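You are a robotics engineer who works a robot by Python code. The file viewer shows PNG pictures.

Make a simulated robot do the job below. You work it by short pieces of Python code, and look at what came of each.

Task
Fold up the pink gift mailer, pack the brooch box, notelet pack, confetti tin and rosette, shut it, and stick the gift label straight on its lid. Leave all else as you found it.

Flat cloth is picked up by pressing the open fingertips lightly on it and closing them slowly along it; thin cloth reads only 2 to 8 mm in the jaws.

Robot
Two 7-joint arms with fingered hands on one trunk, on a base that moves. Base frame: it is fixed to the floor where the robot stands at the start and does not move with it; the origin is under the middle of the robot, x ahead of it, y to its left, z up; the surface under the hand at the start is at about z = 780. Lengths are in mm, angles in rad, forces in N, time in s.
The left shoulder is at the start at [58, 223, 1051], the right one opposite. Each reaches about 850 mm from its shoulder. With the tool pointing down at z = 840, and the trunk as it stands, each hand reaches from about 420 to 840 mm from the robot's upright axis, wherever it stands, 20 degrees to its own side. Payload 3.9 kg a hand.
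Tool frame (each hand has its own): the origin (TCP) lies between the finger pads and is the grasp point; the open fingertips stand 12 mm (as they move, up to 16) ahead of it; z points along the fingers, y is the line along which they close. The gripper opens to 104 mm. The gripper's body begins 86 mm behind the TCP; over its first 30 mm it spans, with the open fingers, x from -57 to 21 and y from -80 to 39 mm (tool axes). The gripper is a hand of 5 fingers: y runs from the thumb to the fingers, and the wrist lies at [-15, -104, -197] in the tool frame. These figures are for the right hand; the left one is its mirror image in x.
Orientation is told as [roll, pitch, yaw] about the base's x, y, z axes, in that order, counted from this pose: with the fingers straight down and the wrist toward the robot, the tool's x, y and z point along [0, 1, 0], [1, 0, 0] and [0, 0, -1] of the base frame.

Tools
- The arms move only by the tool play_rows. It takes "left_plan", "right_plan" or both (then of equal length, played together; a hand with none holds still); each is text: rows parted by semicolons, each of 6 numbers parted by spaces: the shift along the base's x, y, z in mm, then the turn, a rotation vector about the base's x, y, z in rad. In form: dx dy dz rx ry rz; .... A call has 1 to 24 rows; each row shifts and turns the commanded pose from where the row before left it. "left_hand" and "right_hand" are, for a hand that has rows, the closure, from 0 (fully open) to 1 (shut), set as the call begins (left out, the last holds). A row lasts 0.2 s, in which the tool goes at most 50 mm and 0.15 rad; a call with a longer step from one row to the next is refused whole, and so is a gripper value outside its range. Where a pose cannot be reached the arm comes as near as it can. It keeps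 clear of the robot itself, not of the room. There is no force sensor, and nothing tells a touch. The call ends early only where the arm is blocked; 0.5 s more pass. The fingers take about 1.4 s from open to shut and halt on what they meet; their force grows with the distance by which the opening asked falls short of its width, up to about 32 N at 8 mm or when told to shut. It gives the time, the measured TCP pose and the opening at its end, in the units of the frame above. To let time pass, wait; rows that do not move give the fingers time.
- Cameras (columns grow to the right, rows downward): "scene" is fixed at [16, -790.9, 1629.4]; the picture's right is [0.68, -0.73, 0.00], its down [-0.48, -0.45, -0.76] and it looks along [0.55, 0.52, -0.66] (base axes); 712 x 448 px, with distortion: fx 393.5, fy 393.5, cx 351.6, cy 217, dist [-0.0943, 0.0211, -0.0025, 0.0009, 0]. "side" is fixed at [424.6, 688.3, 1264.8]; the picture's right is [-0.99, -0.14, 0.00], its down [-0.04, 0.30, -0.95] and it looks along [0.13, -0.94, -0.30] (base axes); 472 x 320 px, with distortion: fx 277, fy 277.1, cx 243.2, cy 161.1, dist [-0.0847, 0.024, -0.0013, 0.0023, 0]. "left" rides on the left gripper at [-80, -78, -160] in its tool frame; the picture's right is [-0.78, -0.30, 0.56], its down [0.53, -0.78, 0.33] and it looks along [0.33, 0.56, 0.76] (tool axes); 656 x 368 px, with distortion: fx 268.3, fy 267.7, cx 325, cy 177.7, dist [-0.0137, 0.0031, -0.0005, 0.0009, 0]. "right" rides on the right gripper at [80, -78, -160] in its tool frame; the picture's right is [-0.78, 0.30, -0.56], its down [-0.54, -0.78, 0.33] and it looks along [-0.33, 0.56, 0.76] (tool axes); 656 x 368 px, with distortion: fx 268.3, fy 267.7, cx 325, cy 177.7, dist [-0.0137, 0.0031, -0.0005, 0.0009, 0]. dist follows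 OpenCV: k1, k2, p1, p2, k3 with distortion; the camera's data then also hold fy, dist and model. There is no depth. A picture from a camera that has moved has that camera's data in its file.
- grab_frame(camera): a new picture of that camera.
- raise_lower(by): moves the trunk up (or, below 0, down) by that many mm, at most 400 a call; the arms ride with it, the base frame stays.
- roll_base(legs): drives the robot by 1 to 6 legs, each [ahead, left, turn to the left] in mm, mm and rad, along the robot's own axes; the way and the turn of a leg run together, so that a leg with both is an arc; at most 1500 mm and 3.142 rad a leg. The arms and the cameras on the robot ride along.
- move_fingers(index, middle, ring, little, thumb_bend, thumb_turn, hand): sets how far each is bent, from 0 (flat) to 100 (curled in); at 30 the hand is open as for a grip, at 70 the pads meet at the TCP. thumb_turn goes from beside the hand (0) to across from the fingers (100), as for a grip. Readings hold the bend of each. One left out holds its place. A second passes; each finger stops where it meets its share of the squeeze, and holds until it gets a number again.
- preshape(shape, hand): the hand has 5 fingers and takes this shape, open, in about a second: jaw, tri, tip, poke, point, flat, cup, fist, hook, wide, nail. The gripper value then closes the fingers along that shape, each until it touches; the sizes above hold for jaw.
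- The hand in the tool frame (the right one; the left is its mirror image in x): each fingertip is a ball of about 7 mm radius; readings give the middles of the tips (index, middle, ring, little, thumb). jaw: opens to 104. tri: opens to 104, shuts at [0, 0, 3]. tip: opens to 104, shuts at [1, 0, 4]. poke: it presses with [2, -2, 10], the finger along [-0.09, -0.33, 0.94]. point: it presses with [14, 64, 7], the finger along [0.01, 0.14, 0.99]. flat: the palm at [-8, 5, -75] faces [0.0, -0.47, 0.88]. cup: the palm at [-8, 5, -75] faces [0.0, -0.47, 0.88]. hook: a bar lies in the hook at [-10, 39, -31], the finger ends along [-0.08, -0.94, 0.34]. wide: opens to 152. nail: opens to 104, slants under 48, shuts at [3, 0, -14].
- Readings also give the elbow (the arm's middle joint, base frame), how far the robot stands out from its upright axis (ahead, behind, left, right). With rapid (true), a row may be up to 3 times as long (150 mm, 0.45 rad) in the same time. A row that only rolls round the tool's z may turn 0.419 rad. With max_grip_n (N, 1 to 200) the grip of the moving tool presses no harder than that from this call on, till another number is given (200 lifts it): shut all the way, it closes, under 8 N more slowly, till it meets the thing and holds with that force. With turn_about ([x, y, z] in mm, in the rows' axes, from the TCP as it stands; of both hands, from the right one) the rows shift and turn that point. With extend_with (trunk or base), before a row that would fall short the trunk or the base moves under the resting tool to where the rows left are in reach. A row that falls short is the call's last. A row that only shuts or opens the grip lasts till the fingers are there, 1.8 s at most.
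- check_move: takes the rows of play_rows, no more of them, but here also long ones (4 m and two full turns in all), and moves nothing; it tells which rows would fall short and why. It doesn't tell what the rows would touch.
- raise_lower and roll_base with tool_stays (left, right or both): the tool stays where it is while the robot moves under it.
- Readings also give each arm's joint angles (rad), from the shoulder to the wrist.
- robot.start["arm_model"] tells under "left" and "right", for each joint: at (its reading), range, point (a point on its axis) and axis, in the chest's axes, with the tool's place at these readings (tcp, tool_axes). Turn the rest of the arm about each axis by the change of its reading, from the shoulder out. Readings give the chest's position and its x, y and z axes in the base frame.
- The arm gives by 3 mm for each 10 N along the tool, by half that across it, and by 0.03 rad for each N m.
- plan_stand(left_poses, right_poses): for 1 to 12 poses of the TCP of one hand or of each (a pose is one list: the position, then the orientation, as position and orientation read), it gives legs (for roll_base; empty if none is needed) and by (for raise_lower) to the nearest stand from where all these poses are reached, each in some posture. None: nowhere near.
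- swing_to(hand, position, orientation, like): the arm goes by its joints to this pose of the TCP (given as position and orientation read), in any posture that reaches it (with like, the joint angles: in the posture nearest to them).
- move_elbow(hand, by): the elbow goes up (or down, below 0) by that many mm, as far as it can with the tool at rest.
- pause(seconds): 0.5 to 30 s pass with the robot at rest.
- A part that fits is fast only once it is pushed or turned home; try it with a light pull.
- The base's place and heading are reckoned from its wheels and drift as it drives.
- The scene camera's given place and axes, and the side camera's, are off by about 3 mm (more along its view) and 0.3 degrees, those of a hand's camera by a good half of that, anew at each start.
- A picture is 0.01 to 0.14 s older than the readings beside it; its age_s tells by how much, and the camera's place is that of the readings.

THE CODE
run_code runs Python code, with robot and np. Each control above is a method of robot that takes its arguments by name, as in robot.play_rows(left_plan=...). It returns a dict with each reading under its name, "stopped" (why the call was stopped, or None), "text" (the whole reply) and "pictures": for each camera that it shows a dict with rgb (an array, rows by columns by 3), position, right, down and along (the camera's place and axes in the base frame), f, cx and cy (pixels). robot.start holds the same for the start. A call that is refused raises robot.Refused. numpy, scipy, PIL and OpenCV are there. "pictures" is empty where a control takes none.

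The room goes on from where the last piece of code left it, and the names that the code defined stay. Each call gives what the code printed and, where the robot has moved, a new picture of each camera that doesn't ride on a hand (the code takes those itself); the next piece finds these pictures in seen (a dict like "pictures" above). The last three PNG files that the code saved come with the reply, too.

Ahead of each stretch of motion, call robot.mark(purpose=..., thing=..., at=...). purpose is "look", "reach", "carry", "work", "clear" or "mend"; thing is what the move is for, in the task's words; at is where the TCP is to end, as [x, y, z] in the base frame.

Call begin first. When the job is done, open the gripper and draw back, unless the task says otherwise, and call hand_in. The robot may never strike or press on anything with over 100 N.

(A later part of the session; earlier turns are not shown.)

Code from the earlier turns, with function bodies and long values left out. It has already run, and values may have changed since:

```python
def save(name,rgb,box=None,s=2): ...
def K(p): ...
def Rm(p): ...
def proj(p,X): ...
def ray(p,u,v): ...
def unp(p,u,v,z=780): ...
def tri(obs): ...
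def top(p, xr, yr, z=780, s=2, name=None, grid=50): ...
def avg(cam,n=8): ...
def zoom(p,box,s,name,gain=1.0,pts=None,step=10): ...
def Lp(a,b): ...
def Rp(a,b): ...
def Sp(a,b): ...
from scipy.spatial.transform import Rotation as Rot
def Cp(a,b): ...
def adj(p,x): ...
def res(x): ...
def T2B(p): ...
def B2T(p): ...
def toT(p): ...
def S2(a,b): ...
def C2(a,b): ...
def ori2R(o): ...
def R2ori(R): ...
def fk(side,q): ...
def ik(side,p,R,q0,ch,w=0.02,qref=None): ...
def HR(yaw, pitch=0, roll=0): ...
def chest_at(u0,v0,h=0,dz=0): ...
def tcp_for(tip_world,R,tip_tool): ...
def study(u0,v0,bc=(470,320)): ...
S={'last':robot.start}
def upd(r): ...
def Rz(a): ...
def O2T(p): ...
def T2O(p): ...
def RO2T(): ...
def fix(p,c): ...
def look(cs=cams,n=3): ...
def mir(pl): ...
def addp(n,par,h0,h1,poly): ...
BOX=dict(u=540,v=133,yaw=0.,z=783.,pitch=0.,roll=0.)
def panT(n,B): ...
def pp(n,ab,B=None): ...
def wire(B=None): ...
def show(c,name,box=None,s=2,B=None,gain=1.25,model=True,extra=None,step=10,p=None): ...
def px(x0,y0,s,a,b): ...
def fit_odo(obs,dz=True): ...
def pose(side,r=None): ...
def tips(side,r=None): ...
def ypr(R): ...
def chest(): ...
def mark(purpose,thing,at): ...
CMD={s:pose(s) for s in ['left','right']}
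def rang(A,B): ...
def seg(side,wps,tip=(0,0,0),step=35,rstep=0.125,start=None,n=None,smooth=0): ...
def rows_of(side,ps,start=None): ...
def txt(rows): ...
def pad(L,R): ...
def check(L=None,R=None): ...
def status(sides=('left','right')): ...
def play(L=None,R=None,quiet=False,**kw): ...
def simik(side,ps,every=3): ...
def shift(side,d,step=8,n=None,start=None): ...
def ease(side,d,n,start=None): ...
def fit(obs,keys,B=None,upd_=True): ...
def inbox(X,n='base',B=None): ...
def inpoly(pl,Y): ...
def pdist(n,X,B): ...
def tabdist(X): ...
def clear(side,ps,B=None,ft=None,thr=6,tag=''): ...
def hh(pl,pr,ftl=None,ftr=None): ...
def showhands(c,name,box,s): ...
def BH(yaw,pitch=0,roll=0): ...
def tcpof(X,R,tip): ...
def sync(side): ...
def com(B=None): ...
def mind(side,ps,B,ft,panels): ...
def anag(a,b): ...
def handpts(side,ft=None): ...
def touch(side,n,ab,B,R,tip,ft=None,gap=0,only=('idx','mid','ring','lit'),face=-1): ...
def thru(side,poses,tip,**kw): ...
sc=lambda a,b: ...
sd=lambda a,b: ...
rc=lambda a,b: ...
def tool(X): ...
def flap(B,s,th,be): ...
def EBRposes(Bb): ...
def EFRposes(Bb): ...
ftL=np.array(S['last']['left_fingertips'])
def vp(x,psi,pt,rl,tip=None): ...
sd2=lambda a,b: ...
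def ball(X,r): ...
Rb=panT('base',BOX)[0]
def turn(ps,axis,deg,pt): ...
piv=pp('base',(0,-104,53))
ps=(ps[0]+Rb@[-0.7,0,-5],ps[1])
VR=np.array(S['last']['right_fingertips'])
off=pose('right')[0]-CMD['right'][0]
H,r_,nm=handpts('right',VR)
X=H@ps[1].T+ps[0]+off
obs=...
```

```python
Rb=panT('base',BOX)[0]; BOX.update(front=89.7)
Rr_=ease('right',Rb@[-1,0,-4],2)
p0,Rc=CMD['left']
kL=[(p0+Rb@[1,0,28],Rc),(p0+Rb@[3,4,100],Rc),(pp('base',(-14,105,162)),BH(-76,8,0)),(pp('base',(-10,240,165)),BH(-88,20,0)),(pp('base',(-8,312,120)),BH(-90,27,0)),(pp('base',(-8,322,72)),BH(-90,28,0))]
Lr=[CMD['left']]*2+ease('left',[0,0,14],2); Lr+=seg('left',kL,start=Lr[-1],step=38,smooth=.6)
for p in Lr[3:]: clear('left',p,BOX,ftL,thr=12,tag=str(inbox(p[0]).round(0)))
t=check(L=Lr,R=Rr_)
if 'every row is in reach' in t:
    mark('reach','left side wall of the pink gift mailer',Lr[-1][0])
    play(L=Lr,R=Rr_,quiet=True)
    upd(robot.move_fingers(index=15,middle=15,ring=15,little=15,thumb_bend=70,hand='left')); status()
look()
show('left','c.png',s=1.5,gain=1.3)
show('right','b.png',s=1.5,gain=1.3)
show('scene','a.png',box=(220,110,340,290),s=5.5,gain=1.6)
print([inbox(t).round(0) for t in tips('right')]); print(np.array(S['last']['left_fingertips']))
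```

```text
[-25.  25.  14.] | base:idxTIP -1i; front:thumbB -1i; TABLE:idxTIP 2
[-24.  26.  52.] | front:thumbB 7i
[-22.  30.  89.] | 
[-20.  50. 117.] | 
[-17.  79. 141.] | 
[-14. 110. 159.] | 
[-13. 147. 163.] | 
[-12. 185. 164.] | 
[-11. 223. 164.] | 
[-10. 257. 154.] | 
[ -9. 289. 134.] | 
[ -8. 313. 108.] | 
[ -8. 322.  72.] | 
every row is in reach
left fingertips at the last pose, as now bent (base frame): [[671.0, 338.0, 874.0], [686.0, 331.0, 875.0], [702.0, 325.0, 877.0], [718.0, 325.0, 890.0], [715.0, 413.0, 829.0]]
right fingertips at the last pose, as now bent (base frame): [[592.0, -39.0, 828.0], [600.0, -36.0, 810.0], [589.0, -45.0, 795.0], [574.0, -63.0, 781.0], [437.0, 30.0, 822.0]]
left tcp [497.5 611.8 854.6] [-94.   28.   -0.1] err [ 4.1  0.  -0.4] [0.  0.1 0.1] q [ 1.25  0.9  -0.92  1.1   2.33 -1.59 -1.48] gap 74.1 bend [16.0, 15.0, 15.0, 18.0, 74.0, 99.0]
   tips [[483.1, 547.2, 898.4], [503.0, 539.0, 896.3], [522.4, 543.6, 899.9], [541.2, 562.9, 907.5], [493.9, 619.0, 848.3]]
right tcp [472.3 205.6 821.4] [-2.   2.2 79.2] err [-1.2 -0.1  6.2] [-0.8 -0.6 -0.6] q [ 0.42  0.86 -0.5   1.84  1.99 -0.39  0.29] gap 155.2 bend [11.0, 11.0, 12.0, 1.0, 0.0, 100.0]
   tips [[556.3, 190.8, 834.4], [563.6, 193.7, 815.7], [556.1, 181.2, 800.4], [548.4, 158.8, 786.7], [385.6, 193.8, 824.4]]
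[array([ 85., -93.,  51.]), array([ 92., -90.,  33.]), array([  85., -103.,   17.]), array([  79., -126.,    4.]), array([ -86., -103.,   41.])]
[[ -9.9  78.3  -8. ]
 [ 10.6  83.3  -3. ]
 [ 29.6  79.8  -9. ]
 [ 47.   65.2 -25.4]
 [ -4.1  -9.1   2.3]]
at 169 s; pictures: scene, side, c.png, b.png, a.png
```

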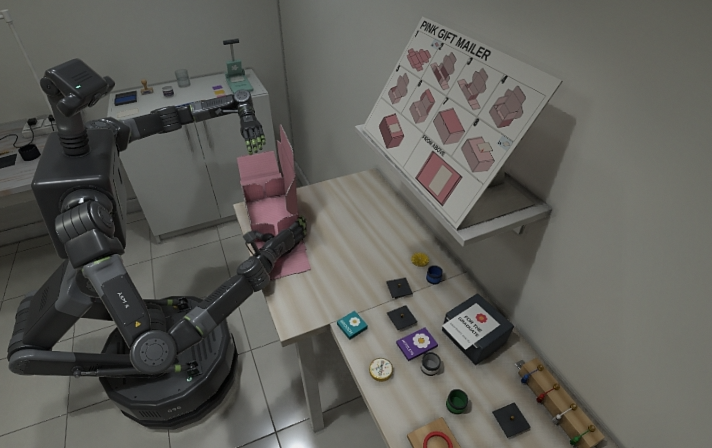

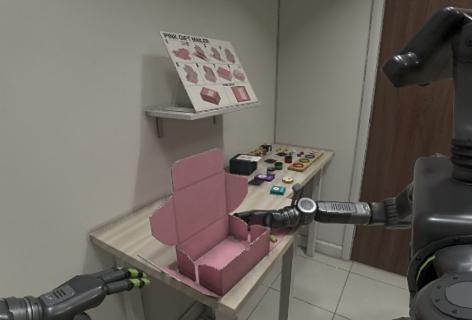

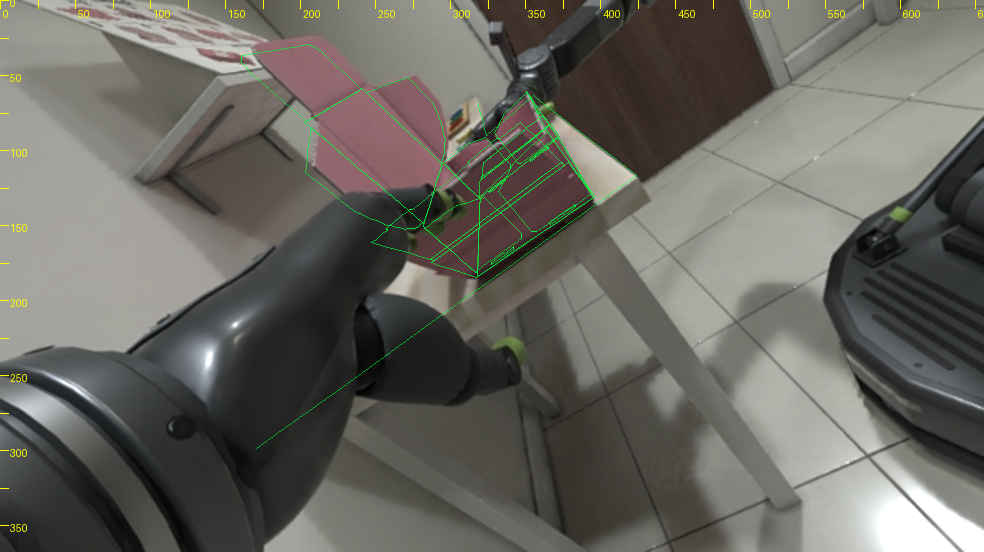

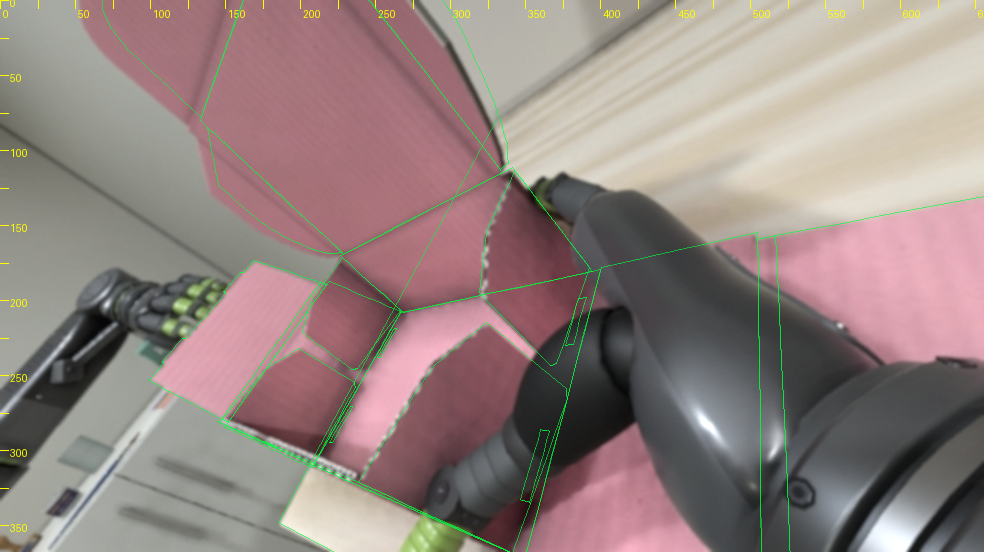

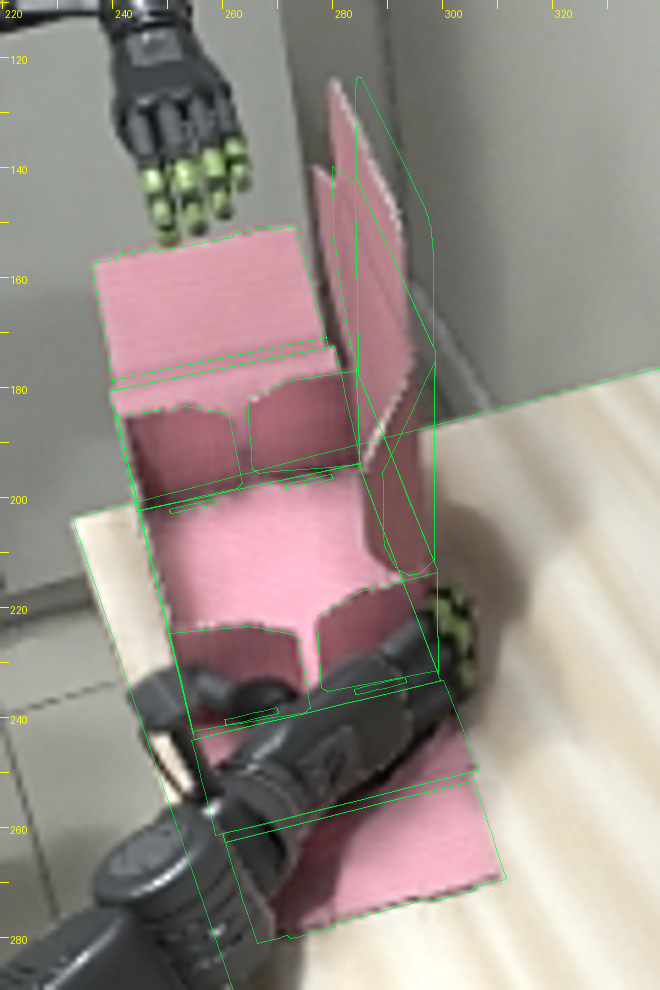

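```python
BOX.update(front=88.8,back=88,lid=-0.5)
RL15=np.array(S['last']['left_fingertips']); tmL=RL15[1]
offL=np.array([3.,0,0])
def sp(side,s_,z_,a_,R,tip,off=0): 
    sg=1 if side=='left' else -1
    return tcpof(pp('base',(a_,sg*(109.5-s_),z_))-off,R,tip)
Rr=BH(-90,28,0)
KS=[sp('left',s_,z_,2,Rr,tmL,offL) for s_,z_ in [(-112,97),(-88,93),(-45,110),(0,116),(32,110),(54,97),(69,82)]]
print([inbox(KS[-1][0]+offL+Rr@t).round(0).tolist() for t in RL15],inbox(KS[-1][0]+offL).round(1))
clear('left',(KS[-1][0]+offL,Rr),flap(BOX,'L',90,97),RL15,thr=10)
Lr=thru('left',KS[:2],tmL,step=20); Lr+=thru('left',KS[2:],tmL,step=13,smooth=.6,start=Lr[-1]); print(len(Lr))
t=check(L=Lr)
if 'every row is in reach' in t:
    mark('work','left side wall of the pink gift mailer',Lr[-1][0])
    play(L=Lr)
look()
B=flap(BOX,'L',90,97)
show('left','c.png',s=1.5,gain=1.3,B=B)
show('right','b.png',s=1.5,gain=1.3,B=B)
show('side','a.png',box=(130,130,310,310),s=5.5,gain=1.5,B=B)
print([inbox(t).round(0) for t in tips('left')],[inbox(t).round(0) for t in tips('right')])
```

```text
[[-18.0, 47.0, 84.0], [2.0, 41.0, 82.0], [21.0, 46.0, 86.0], [38.0, 67.0, 93.0], [-13.0, 120.0, 34.0]] [ -8.6 112.6  40.2]
 | earFL:thumbTIP 4o; outL:thumbTIP 1o; inL:midTIP 0o
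17
every row is in reach
left fingertips at the last pose, as now bent (base frame): [[562.0, 135.0, 867.0], [576.0, 120.0, 865.0], [596.0, 117.0, 868.0], [621.0, 128.0, 875.0], [598.0, 197.0, 816.0]]
left tcp [477.4 401.6 823.6] [-94.   28.2  -0.2] err [ 2.7 -1.3  0.4] [-0.2  0.2  0. ] q [ 1.2   0.7  -1.04  1.48  2.16 -1.1  -1.19] gap 77.1 bend [16.0, 17.0, 15.0, 16.0, 34.0, 99.0]
   tips [[465.5, 338.2, 865.6], [482.2, 329.8, 861.0], [502.4, 333.6, 869.2], [520.7, 353.0, 877.6], [474.9, 412.9, 814.1]]
right tcp [472.3 205.5 821.3] [-1.6  2.2 79.2] err [-1.3 -0.2  6.1] [-0.8 -0.6 -0.2] q [ 0.42  0.86 -0.5   1.84  1.99 -0.39  0.28] gap 154.9 bend [11.0, 11.0, 12.0, 1.0, 0.0, 100.0]
   tips [[556.4, 191.2, 834.4], [563.6, 194.1, 815.7], [556.2, 181.6, 800.4], [548.7, 159.2, 786.7], [385.6, 193.1, 824.2]]
[array([-16.,  47.,  83.]), array([ 1., 40., 78.]), array([21., 45., 86.]), array([38., 66., 95.]), array([-12., 122.,  31.])] [array([ 85., -93.,  51.]), array([ 92., -90.,  33.]), array([  85., -103.,   17.]), array([  80., -125.,    4.]), array([ -86., -103.,   41.])]
at 173 s; pictures: scene, side, c.png, b.png, a.png
```

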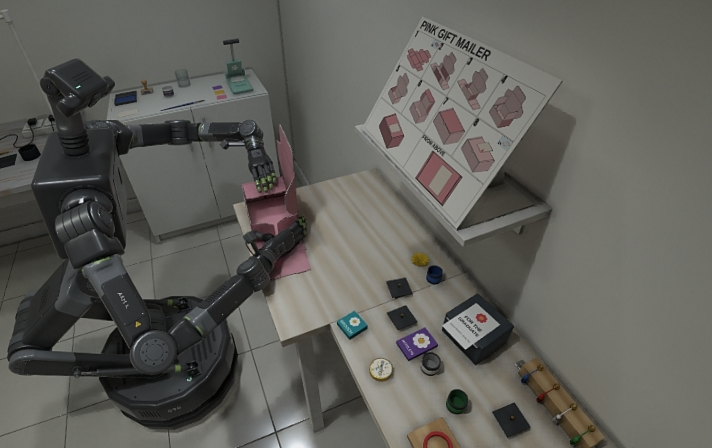

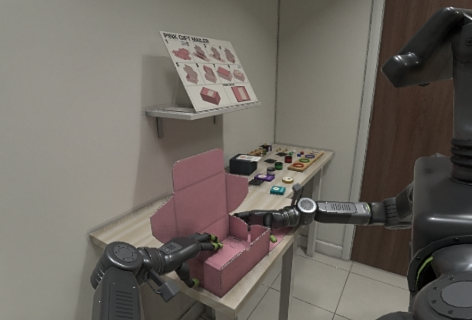

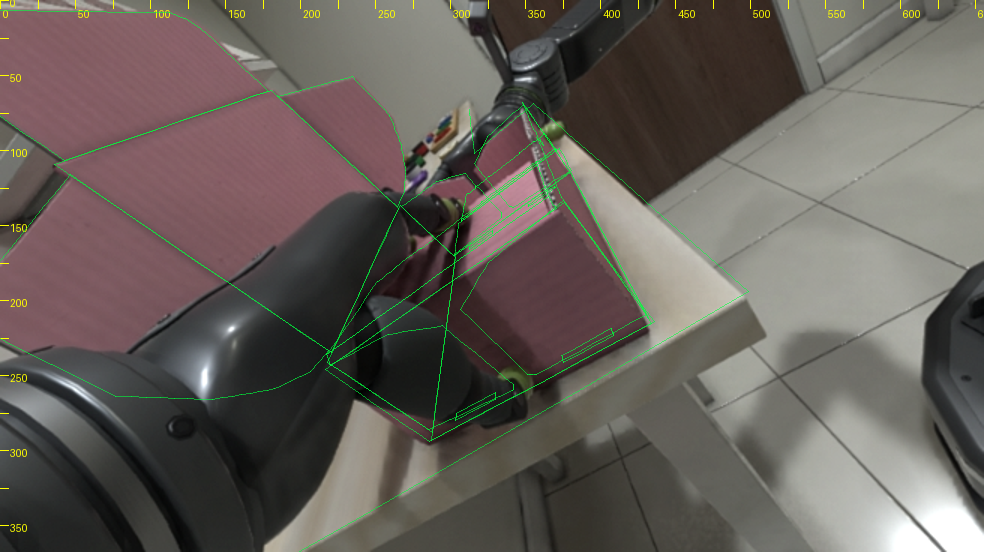

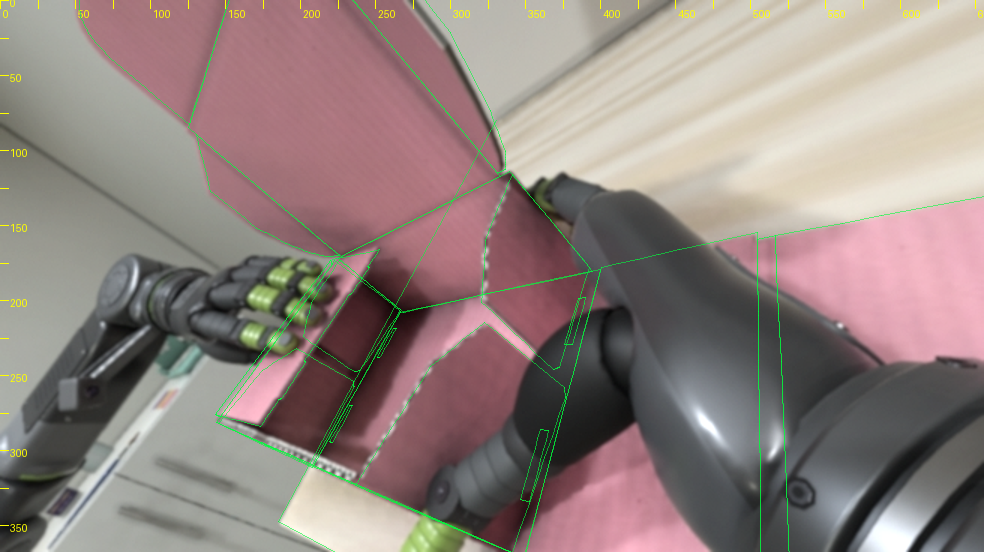

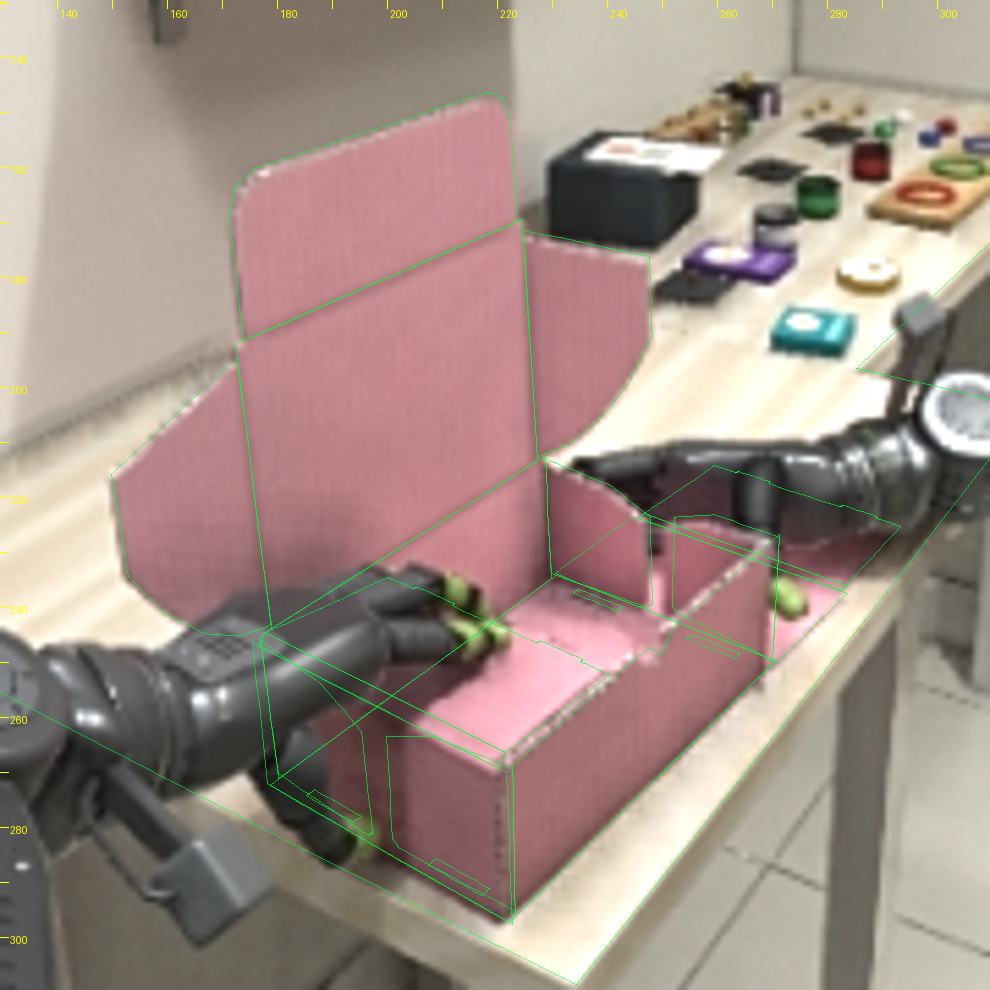

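```python
upd(robot.move_fingers(index=55,middle=55,ring=55,little=50,hand='left')); status()
look()
B=flap(BOX,'L',90,160)
show('left','c.png',s=1.5,gain=1.3,B=B)
show('right','b.png',box=(60,120,330,340),s=3.5,gain=1.5,B=B)
show('scene','a.png',box=(220,150,320,260),s=9,gain=1.6,B=B)
print([inbox(t).round(0) for t in tips('left')],[inbox(t).round(0) for t in tips('right')]); print(np.array(S['last']['left_fingertips']))
```

```text
left tcp [476.5 402.9 823.6] [-94.3  27.9  -0.1] err [ 1.7 -0.1  0.4] [ 0.1  0.  -0.2] q [ 1.2   0.69 -1.05  1.48  2.16 -1.1  -1.19] gap 55.6 bend [28.0, 50.0, 50.0, 48.0, 67.0, 100.0]
   tips [[465.3, 348.3, 850.6], [485.6, 369.9, 834.8], [502.7, 371.6, 835.3], [517.5, 371.7, 853.0], [473.2, 410.6, 817.5]]
right tcp [472.3 205.5 821.3] [-1.6  2.2 79.2] err [-1.3 -0.2  6.1] [-0.8 -0.6 -0.2] q [ 0.42  0.86 -0.5   1.85  1.99 -0.39  0.29] gap 154.8 bend [11.0, 11.0, 12.0, 1.0, 0.0, 100.0]
   tips [[556.4, 191.2, 834.4], [563.6, 194.1, 815.7], [556.2, 181.6, 800.4], [548.7, 159.2, 786.7], [385.6, 193.1, 824.2]]
[array([-17.,  57.,  68.]), array([ 2., 80., 52.]), array([19., 83., 52.]), array([33., 84., 70.]), array([-14., 120.,  35.])] [array([ 85., -93.,  51.]), array([ 92., -90.,  33.]), array([  85., -103.,   17.]), array([  80., -125.,    4.]), array([ -86., -103.,   41.])]
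[[ -7.1  61.5   2. ]
 [ 11.6  33.7   5.2]
 [ 28.5  31.3   3.3]
 [ 43.2  38.5 -12.9]
 [ -3.8  -9.4   1.9]]
at 175 s; pictures: scene, side, c.png, b.png, a.png
```

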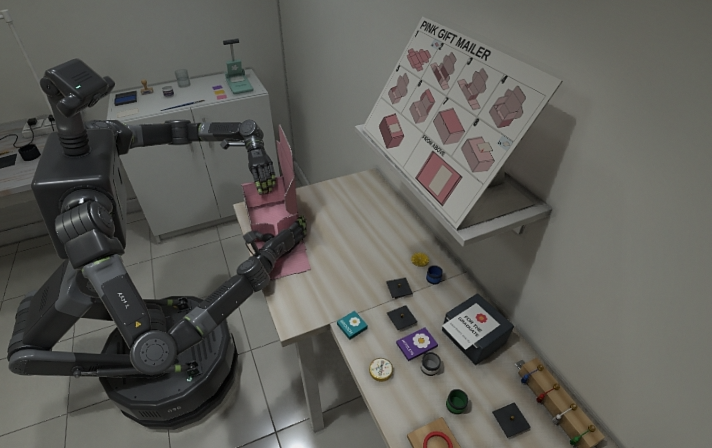

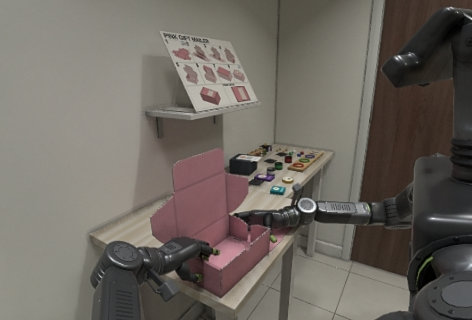

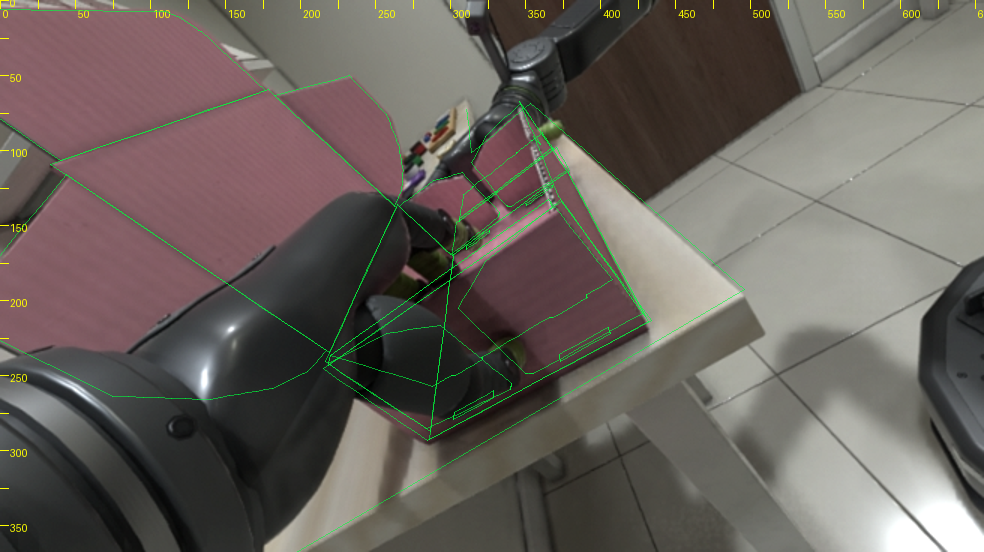

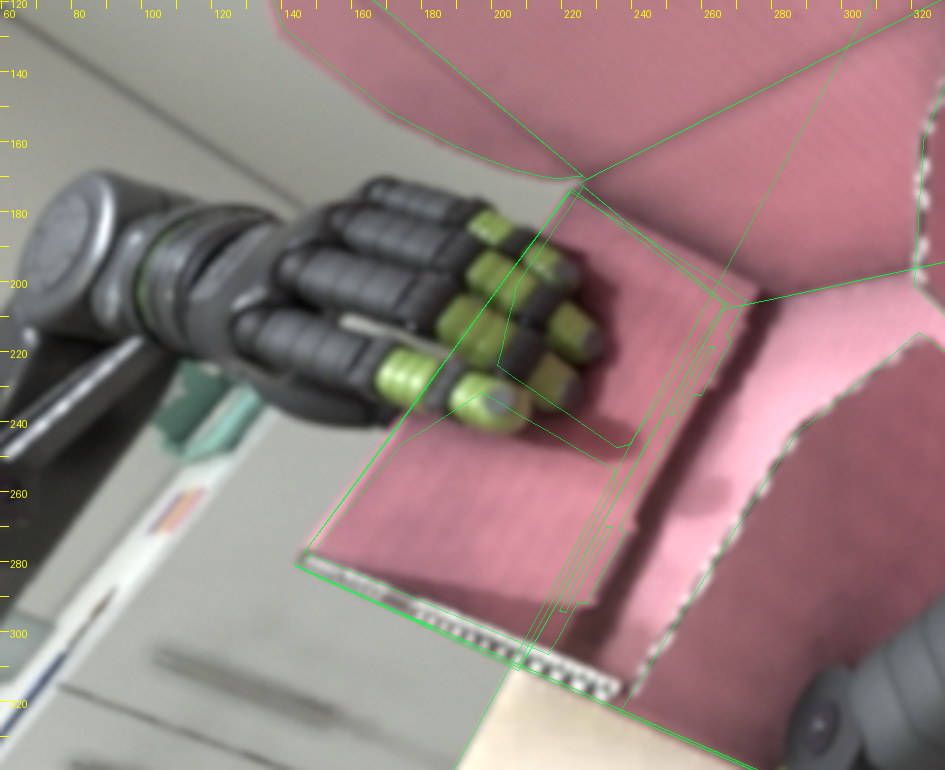

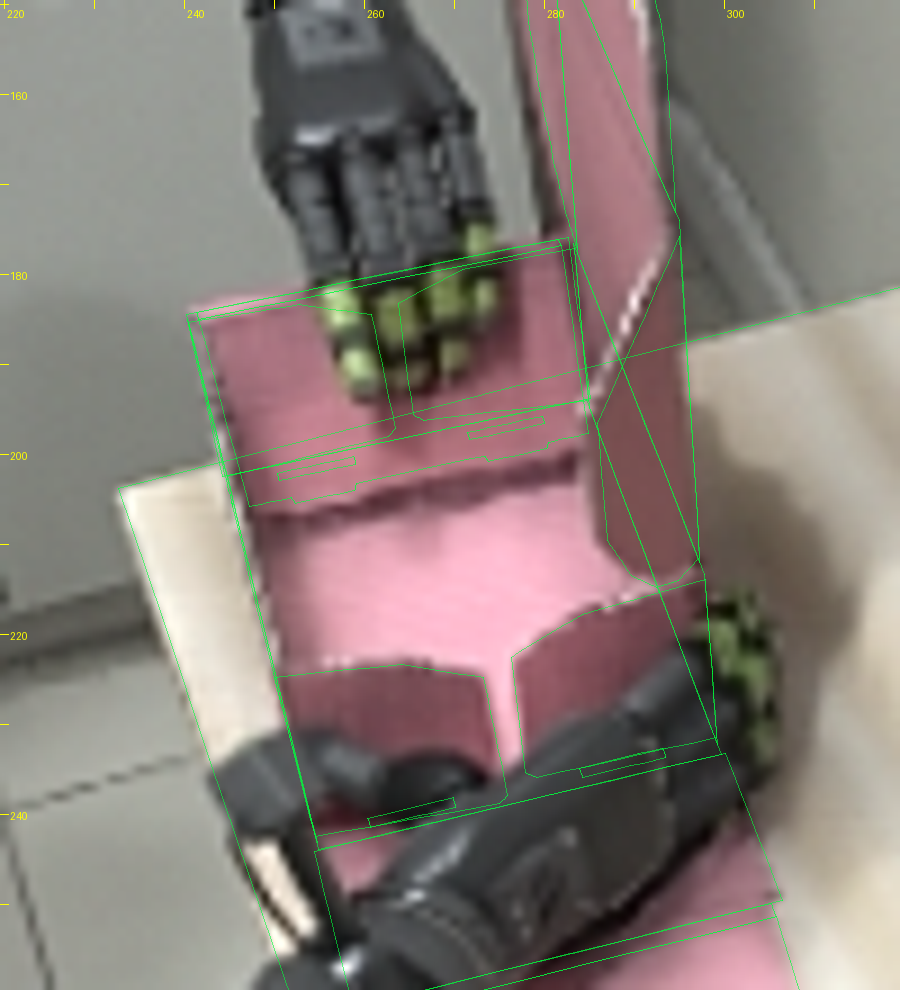

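```python
ft=np.array(S['last']['left_fingertips']); offL=pose('left')[0]-CMD['left'][0]
ps=tcpof(pp('base',(-11,119.6,26))-offL,BH(-90,4,0),ft[4])
print([inbox(ps[0]+offL+ps[1]@t).round(0).tolist() for t in ft]); clear('left',(ps[0]+offL,ps[1]),flap(BOX,'L',90,165),ft,thr=12)
Lr=thru('left',[ps],ft[4],rstep=.085); print(len(Lr))
mark('work','left side wall of the pink gift mailer',Lr[-1][0])
play(L=Lr,quiet=True)
upd(robot.move_fingers(index=70,middle=70,ring=70,little=60,hand='left')); status()
look()
B=flap(BOX,'L',90,180)
show('left','c.png',s=1.5,gain=1.3,B=B)
show('right','b.png',box=(60,120,330,340),s=3.5,gain=1.5,B=B)
show('scene','a.png',box=(220,150,320,260),s=9,gain=1.6,B=B)
print([inbox(t).round(0) for t in tips('left')],[inbox(t).round(0) for t in tips('right')]); print(np.array(S['last']['left_fingertips']))
```

```text
[[-14.0, 49.0, 31.0], [4.0, 76.0, 26.0], [21.0, 79.0, 27.0], [36.0, 73.0, 44.0], [-11.0, 120.0, 26.0]]
 | earFL:thumbTIP 4o; earBL:thumbTIP 8o; outL:thumbTIP 1o; spL:palm 7o; inL:ringTIP 2o
5
left tcp [478.8 397.5 814.7] [-94.3   4.3   0.3] err [ 1.5 -3.2  3.5] [-0.3 -0.3 -0.2] q [ 1.44  0.62 -1.27  1.53  1.85 -1.18 -0.86] gap 20.4 bend [55.0, 57.0, 58.0, 60.0, 66.0, 100.0]
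   tips [[470.1, 375.4, 810.1], [487.9, 374.0, 810.7], [505.1, 372.9, 814.4], [518.8, 373.7, 828.2], [475.5, 410.0, 810.5]]
right tcp [472.6 206.1 820.4] [-1.4  2.4 79.1] err [-0.9  0.5  5.2] [-0.9 -0.8 -0. ] q [ 0.42  0.86 -0.5   1.85  1.99 -0.39  0.29] gap 154.7 bend [12.0, 11.0, 12.0, 1.0, 0.0, 100.0]
   tips [[555.7, 191.3, 835.3], [564.0, 195.1, 815.1], [556.7, 182.5, 799.8], [549.8, 160.2, 786.7], [387.6, 193.3, 822.0]]
[array([-14.,  85.,  27.]), array([ 4., 84., 28.]), array([21., 85., 31.]), array([34., 86., 45.]), array([-11., 119.,  27.])] [array([ 84., -93.,  52.]), array([ 92., -89.,  32.]), array([  86., -102.,   17.]), array([  81., -124.,    4.]), array([ -84., -103.,   39.])]
[[ -7.1  22.3   6.3]
 [ 10.8  22.4   5.7]
 [ 28.   22.4   2.1]
 [ 41.7  21.6 -11.7]
 [ -4.3 -12.5   3.3]]
at 177 s; pictures: scene, side, c.png, b.png, a.png
```

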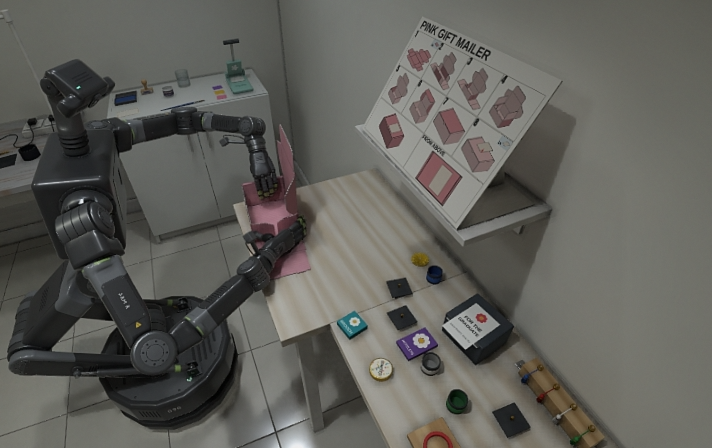

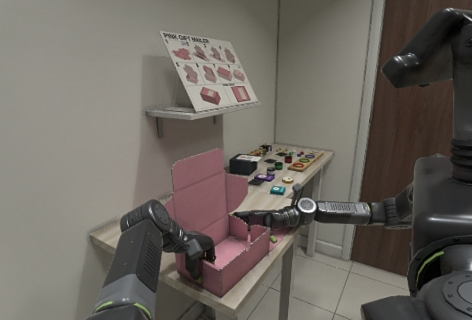

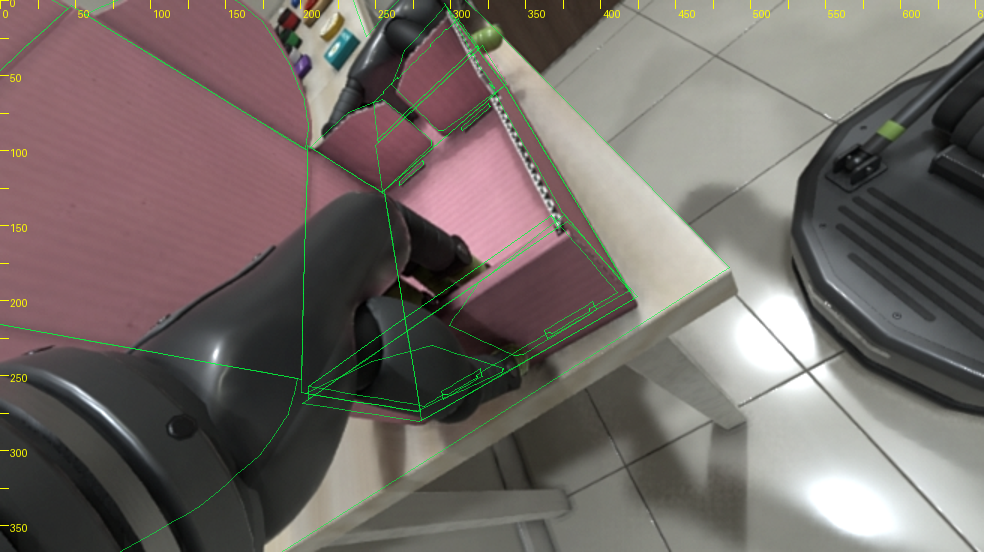

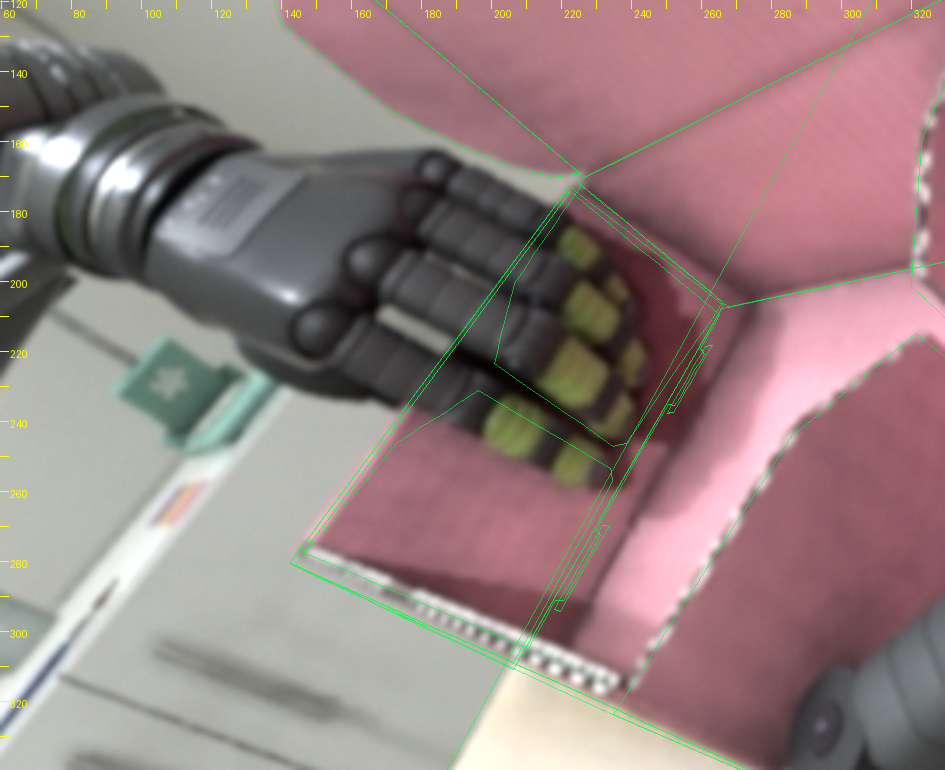

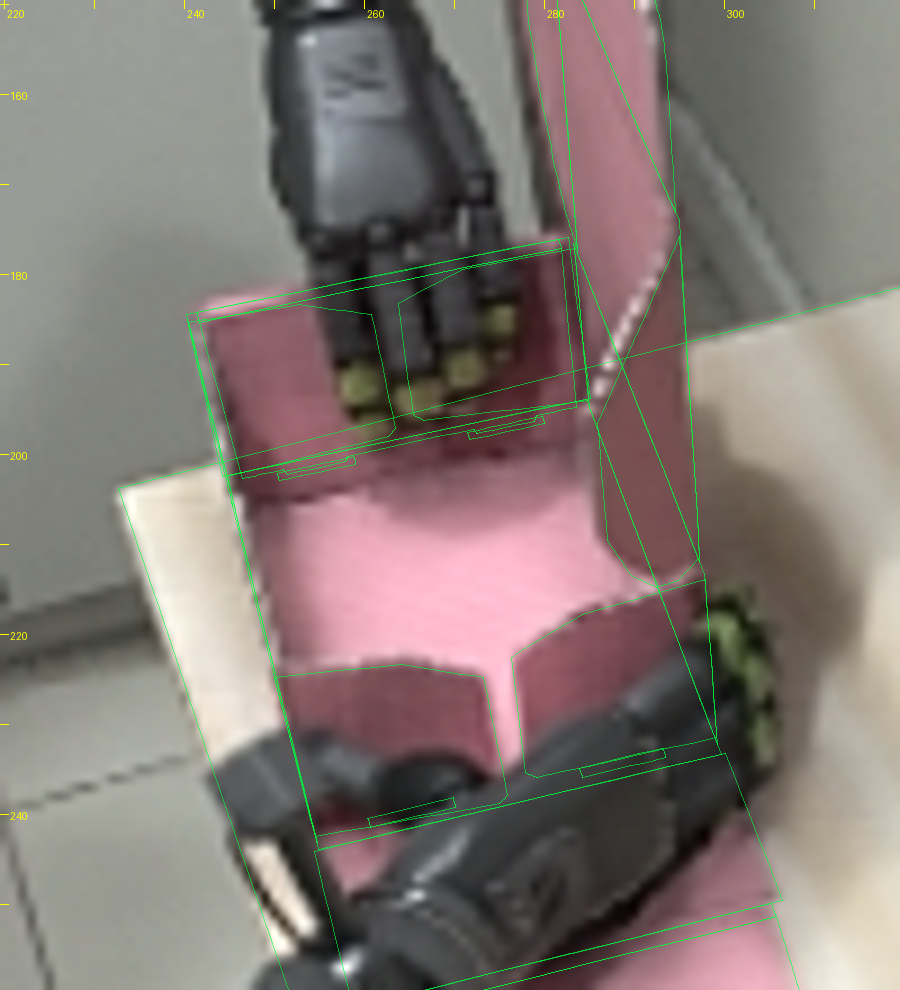

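```python
look(('right','scene','left'),8)
show('right','a.png',box=(130,160,300,330),s=6,gain=2.0,model=False)
show('left','b.png',box=(260,110,440,270),s=6,gain=1.8,model=False)
show('side','c.png',box=(160,210,280,310),s=8,gain=1.8,model=False)
print(S['last']['text'])
```

```text
clock: 177.4
left_position: [599.7, 183.4, 814.7]
left_orientation: [0.005, -0.075, -2.039]
left_finger_gap: 20.4
left_shape: fingers
left_bend: [55.0, 57.0, 58.0, 60.0, 66.0, 100.0]
left_fingertips: [[-7.1, 22.3, 6.3], [10.8, 22.4, 5.7], [28.0, 22.4, 2.1], [41.7, 21.6, -11.7], [-4.3, -12.5, 3.3]]
left_joint angles: [1.443, 0.62, -1.271, 1.534, 1.848, -1.175, -0.855]
left_elbow: [557.2, 567.0, 975.9]
right_position: [520.8, 9.0, 820.4]
right_orientation: [1.38, -0.042, -0.417]
right_finger_gap: 154.7
right_shape: fingers
right_bend: [12.0, 11.0, 12.0, 1.0, 0.0, 100.0]
right_fingertips: [[8.8, 83.9, -14.7], [-10.6, 91.3, -6.9], [-27.8, 83.7, -16.6], [-44.6, 76.8, -36.2], [2.2, -84.6, -15.6]]
right_joint angles: [0.422, 0.857, -0.503, 1.847, 1.986, -0.394, 0.288]
right_elbow: [39.2, -154.3, 838.5]
trunk travel left (down, up): [-175.0, 216.0]
robot x, y, heading: [102.6, 325.3, -0.396]
stands out: [608.0, 425.0, 472.0, 546.0]
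chest position: [119.8, 317.6, 1056.2]
chest axes: [[0.9089, -0.382, -0.1672], [0.3876, 0.9218, 0.0014], [0.1536, -0.0661, 0.9859]]
at 177 s; pictures: a.png, b.png, c.png
```

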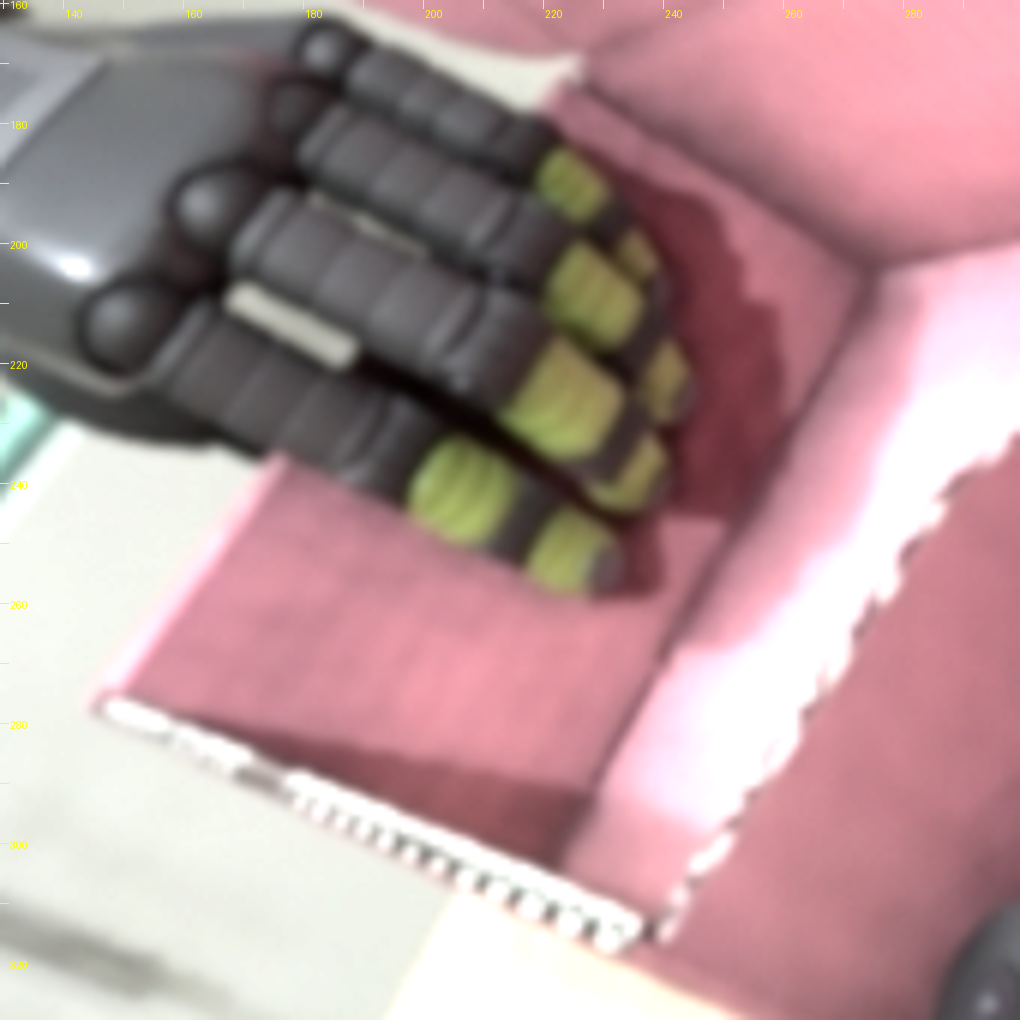

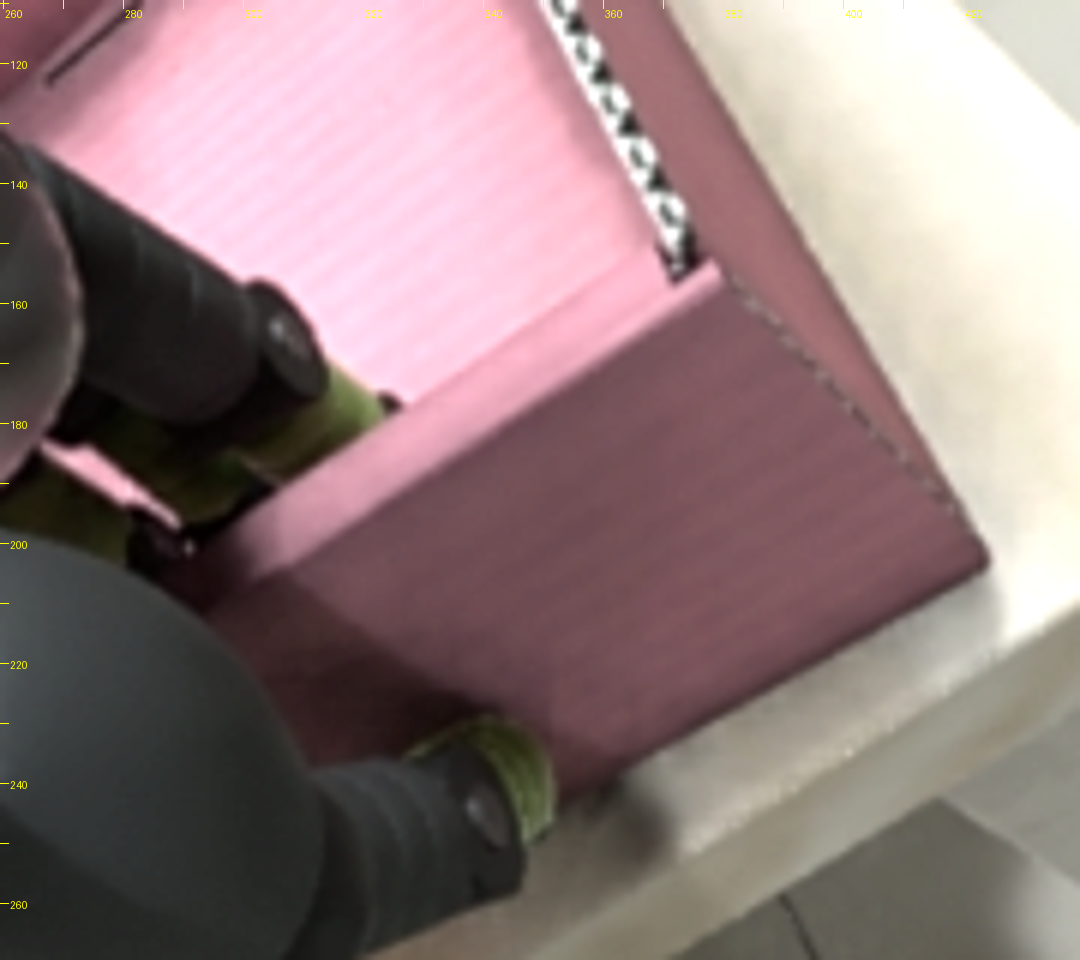

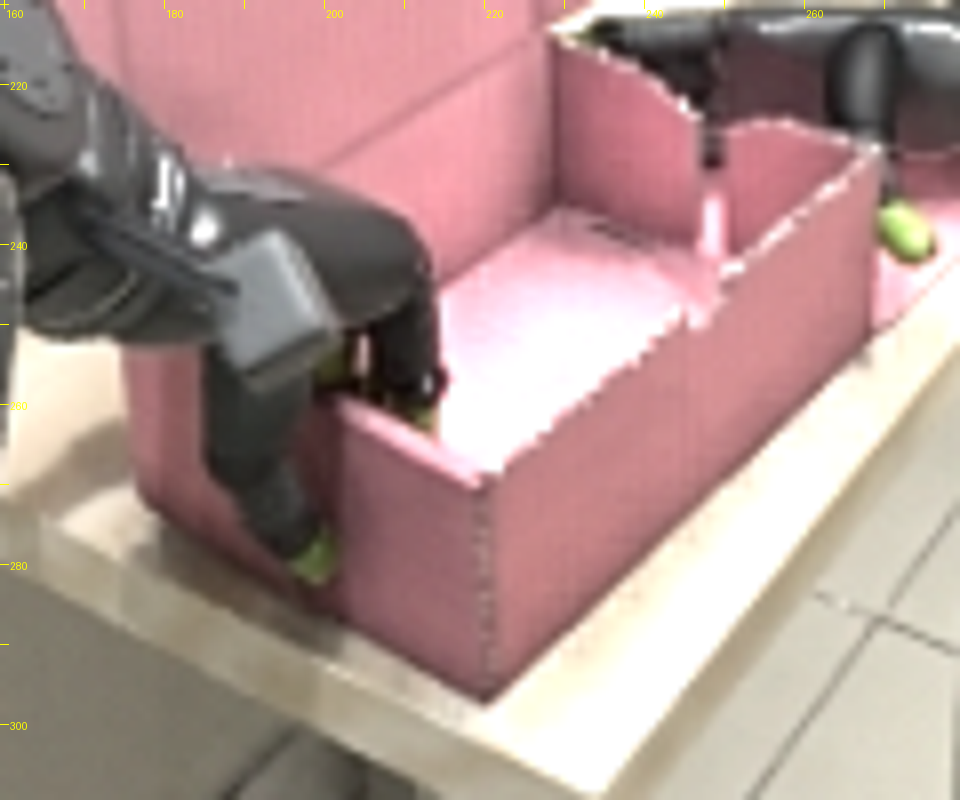

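```python
Rb=panT('base',BOX)[0]
mark('work','left side wall of the pink gift mailer',CMD['left'][0])
play(L=ease('left',Rb@[0,0,3],3)+ease('left',Rb@[0,0,0],3,start=(CMD['left'][0]+[0,0,3],CMD['left'][1])),left_hand=1.0)
look()
show('left','c.png',s=1.5,gain=1.3,B=B)
show('right','b.png',box=(60,120,330,340),s=3.5,gain=1.8,B=B)
show('scene','a.png',box=(220,150,320,260),s=9,gain=1.6,B=B)
print([inbox(t).round(0) for t in tips('left')],[inbox(t).round(0) for t in tips('right')]); print(np.array(S['last']['left_fingertips']))
```

```text
left tcp [479.  401.1 813.4] [-94.5   3.8  -0.1] err [ 1.7  0.4 -0.8] [ 0.2  0.  -0.4] q [ 1.44  0.62 -1.27  1.53  1.85 -1.19 -0.86] gap 6.6 bend [66.0, 68.0, 67.0, 67.0, 67.0, 100.0]
   tips [[474.9, 391.5, 808.6], [489.3, 388.0, 812.1], [504.7, 386.6, 815.0], [521.9, 386.3, 826.3], [477.1, 408.3, 812.1]]
right tcp [472.1 205.8 820.9] [-1.7  2.4 79.1] err [-1.4  0.1  5.7] [-0.9 -0.8 -0.3] q [ 0.42  0.86 -0.5   1.85  1.99 -0.39  0.29] gap 153.6 bend [13.0, 11.0, 12.0, 1.0, 0.0, 100.0]
   tips [[555.6, 192.6, 836.6], [563.4, 194.4, 815.6], [556.1, 181.8, 800.3], [548.6, 160.4, 786.6], [387.0, 193.4, 822.4]]
[array([-11., 101.,  26.]), array([ 4., 99., 29.]), array([19., 98., 32.]), array([37., 99., 43.]), array([-10., 118.,  29.])] [array([ 84., -92.,  54.]), array([ 92., -89.,  33.]), array([  85., -102.,   17.]), array([  79., -124.,    4.]), array([ -84., -103.,   39.])]
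[[ -3.3   9.5   5.4]
 [ 11.3  12.1   2.1]
 [ 26.8  12.5  -0.8]
 [ 44.   12.2 -12.2]
 [ -2.4  -7.1   0.8]]
at 179 s; pictures: scene, side, c.png, b.png, a.png
```

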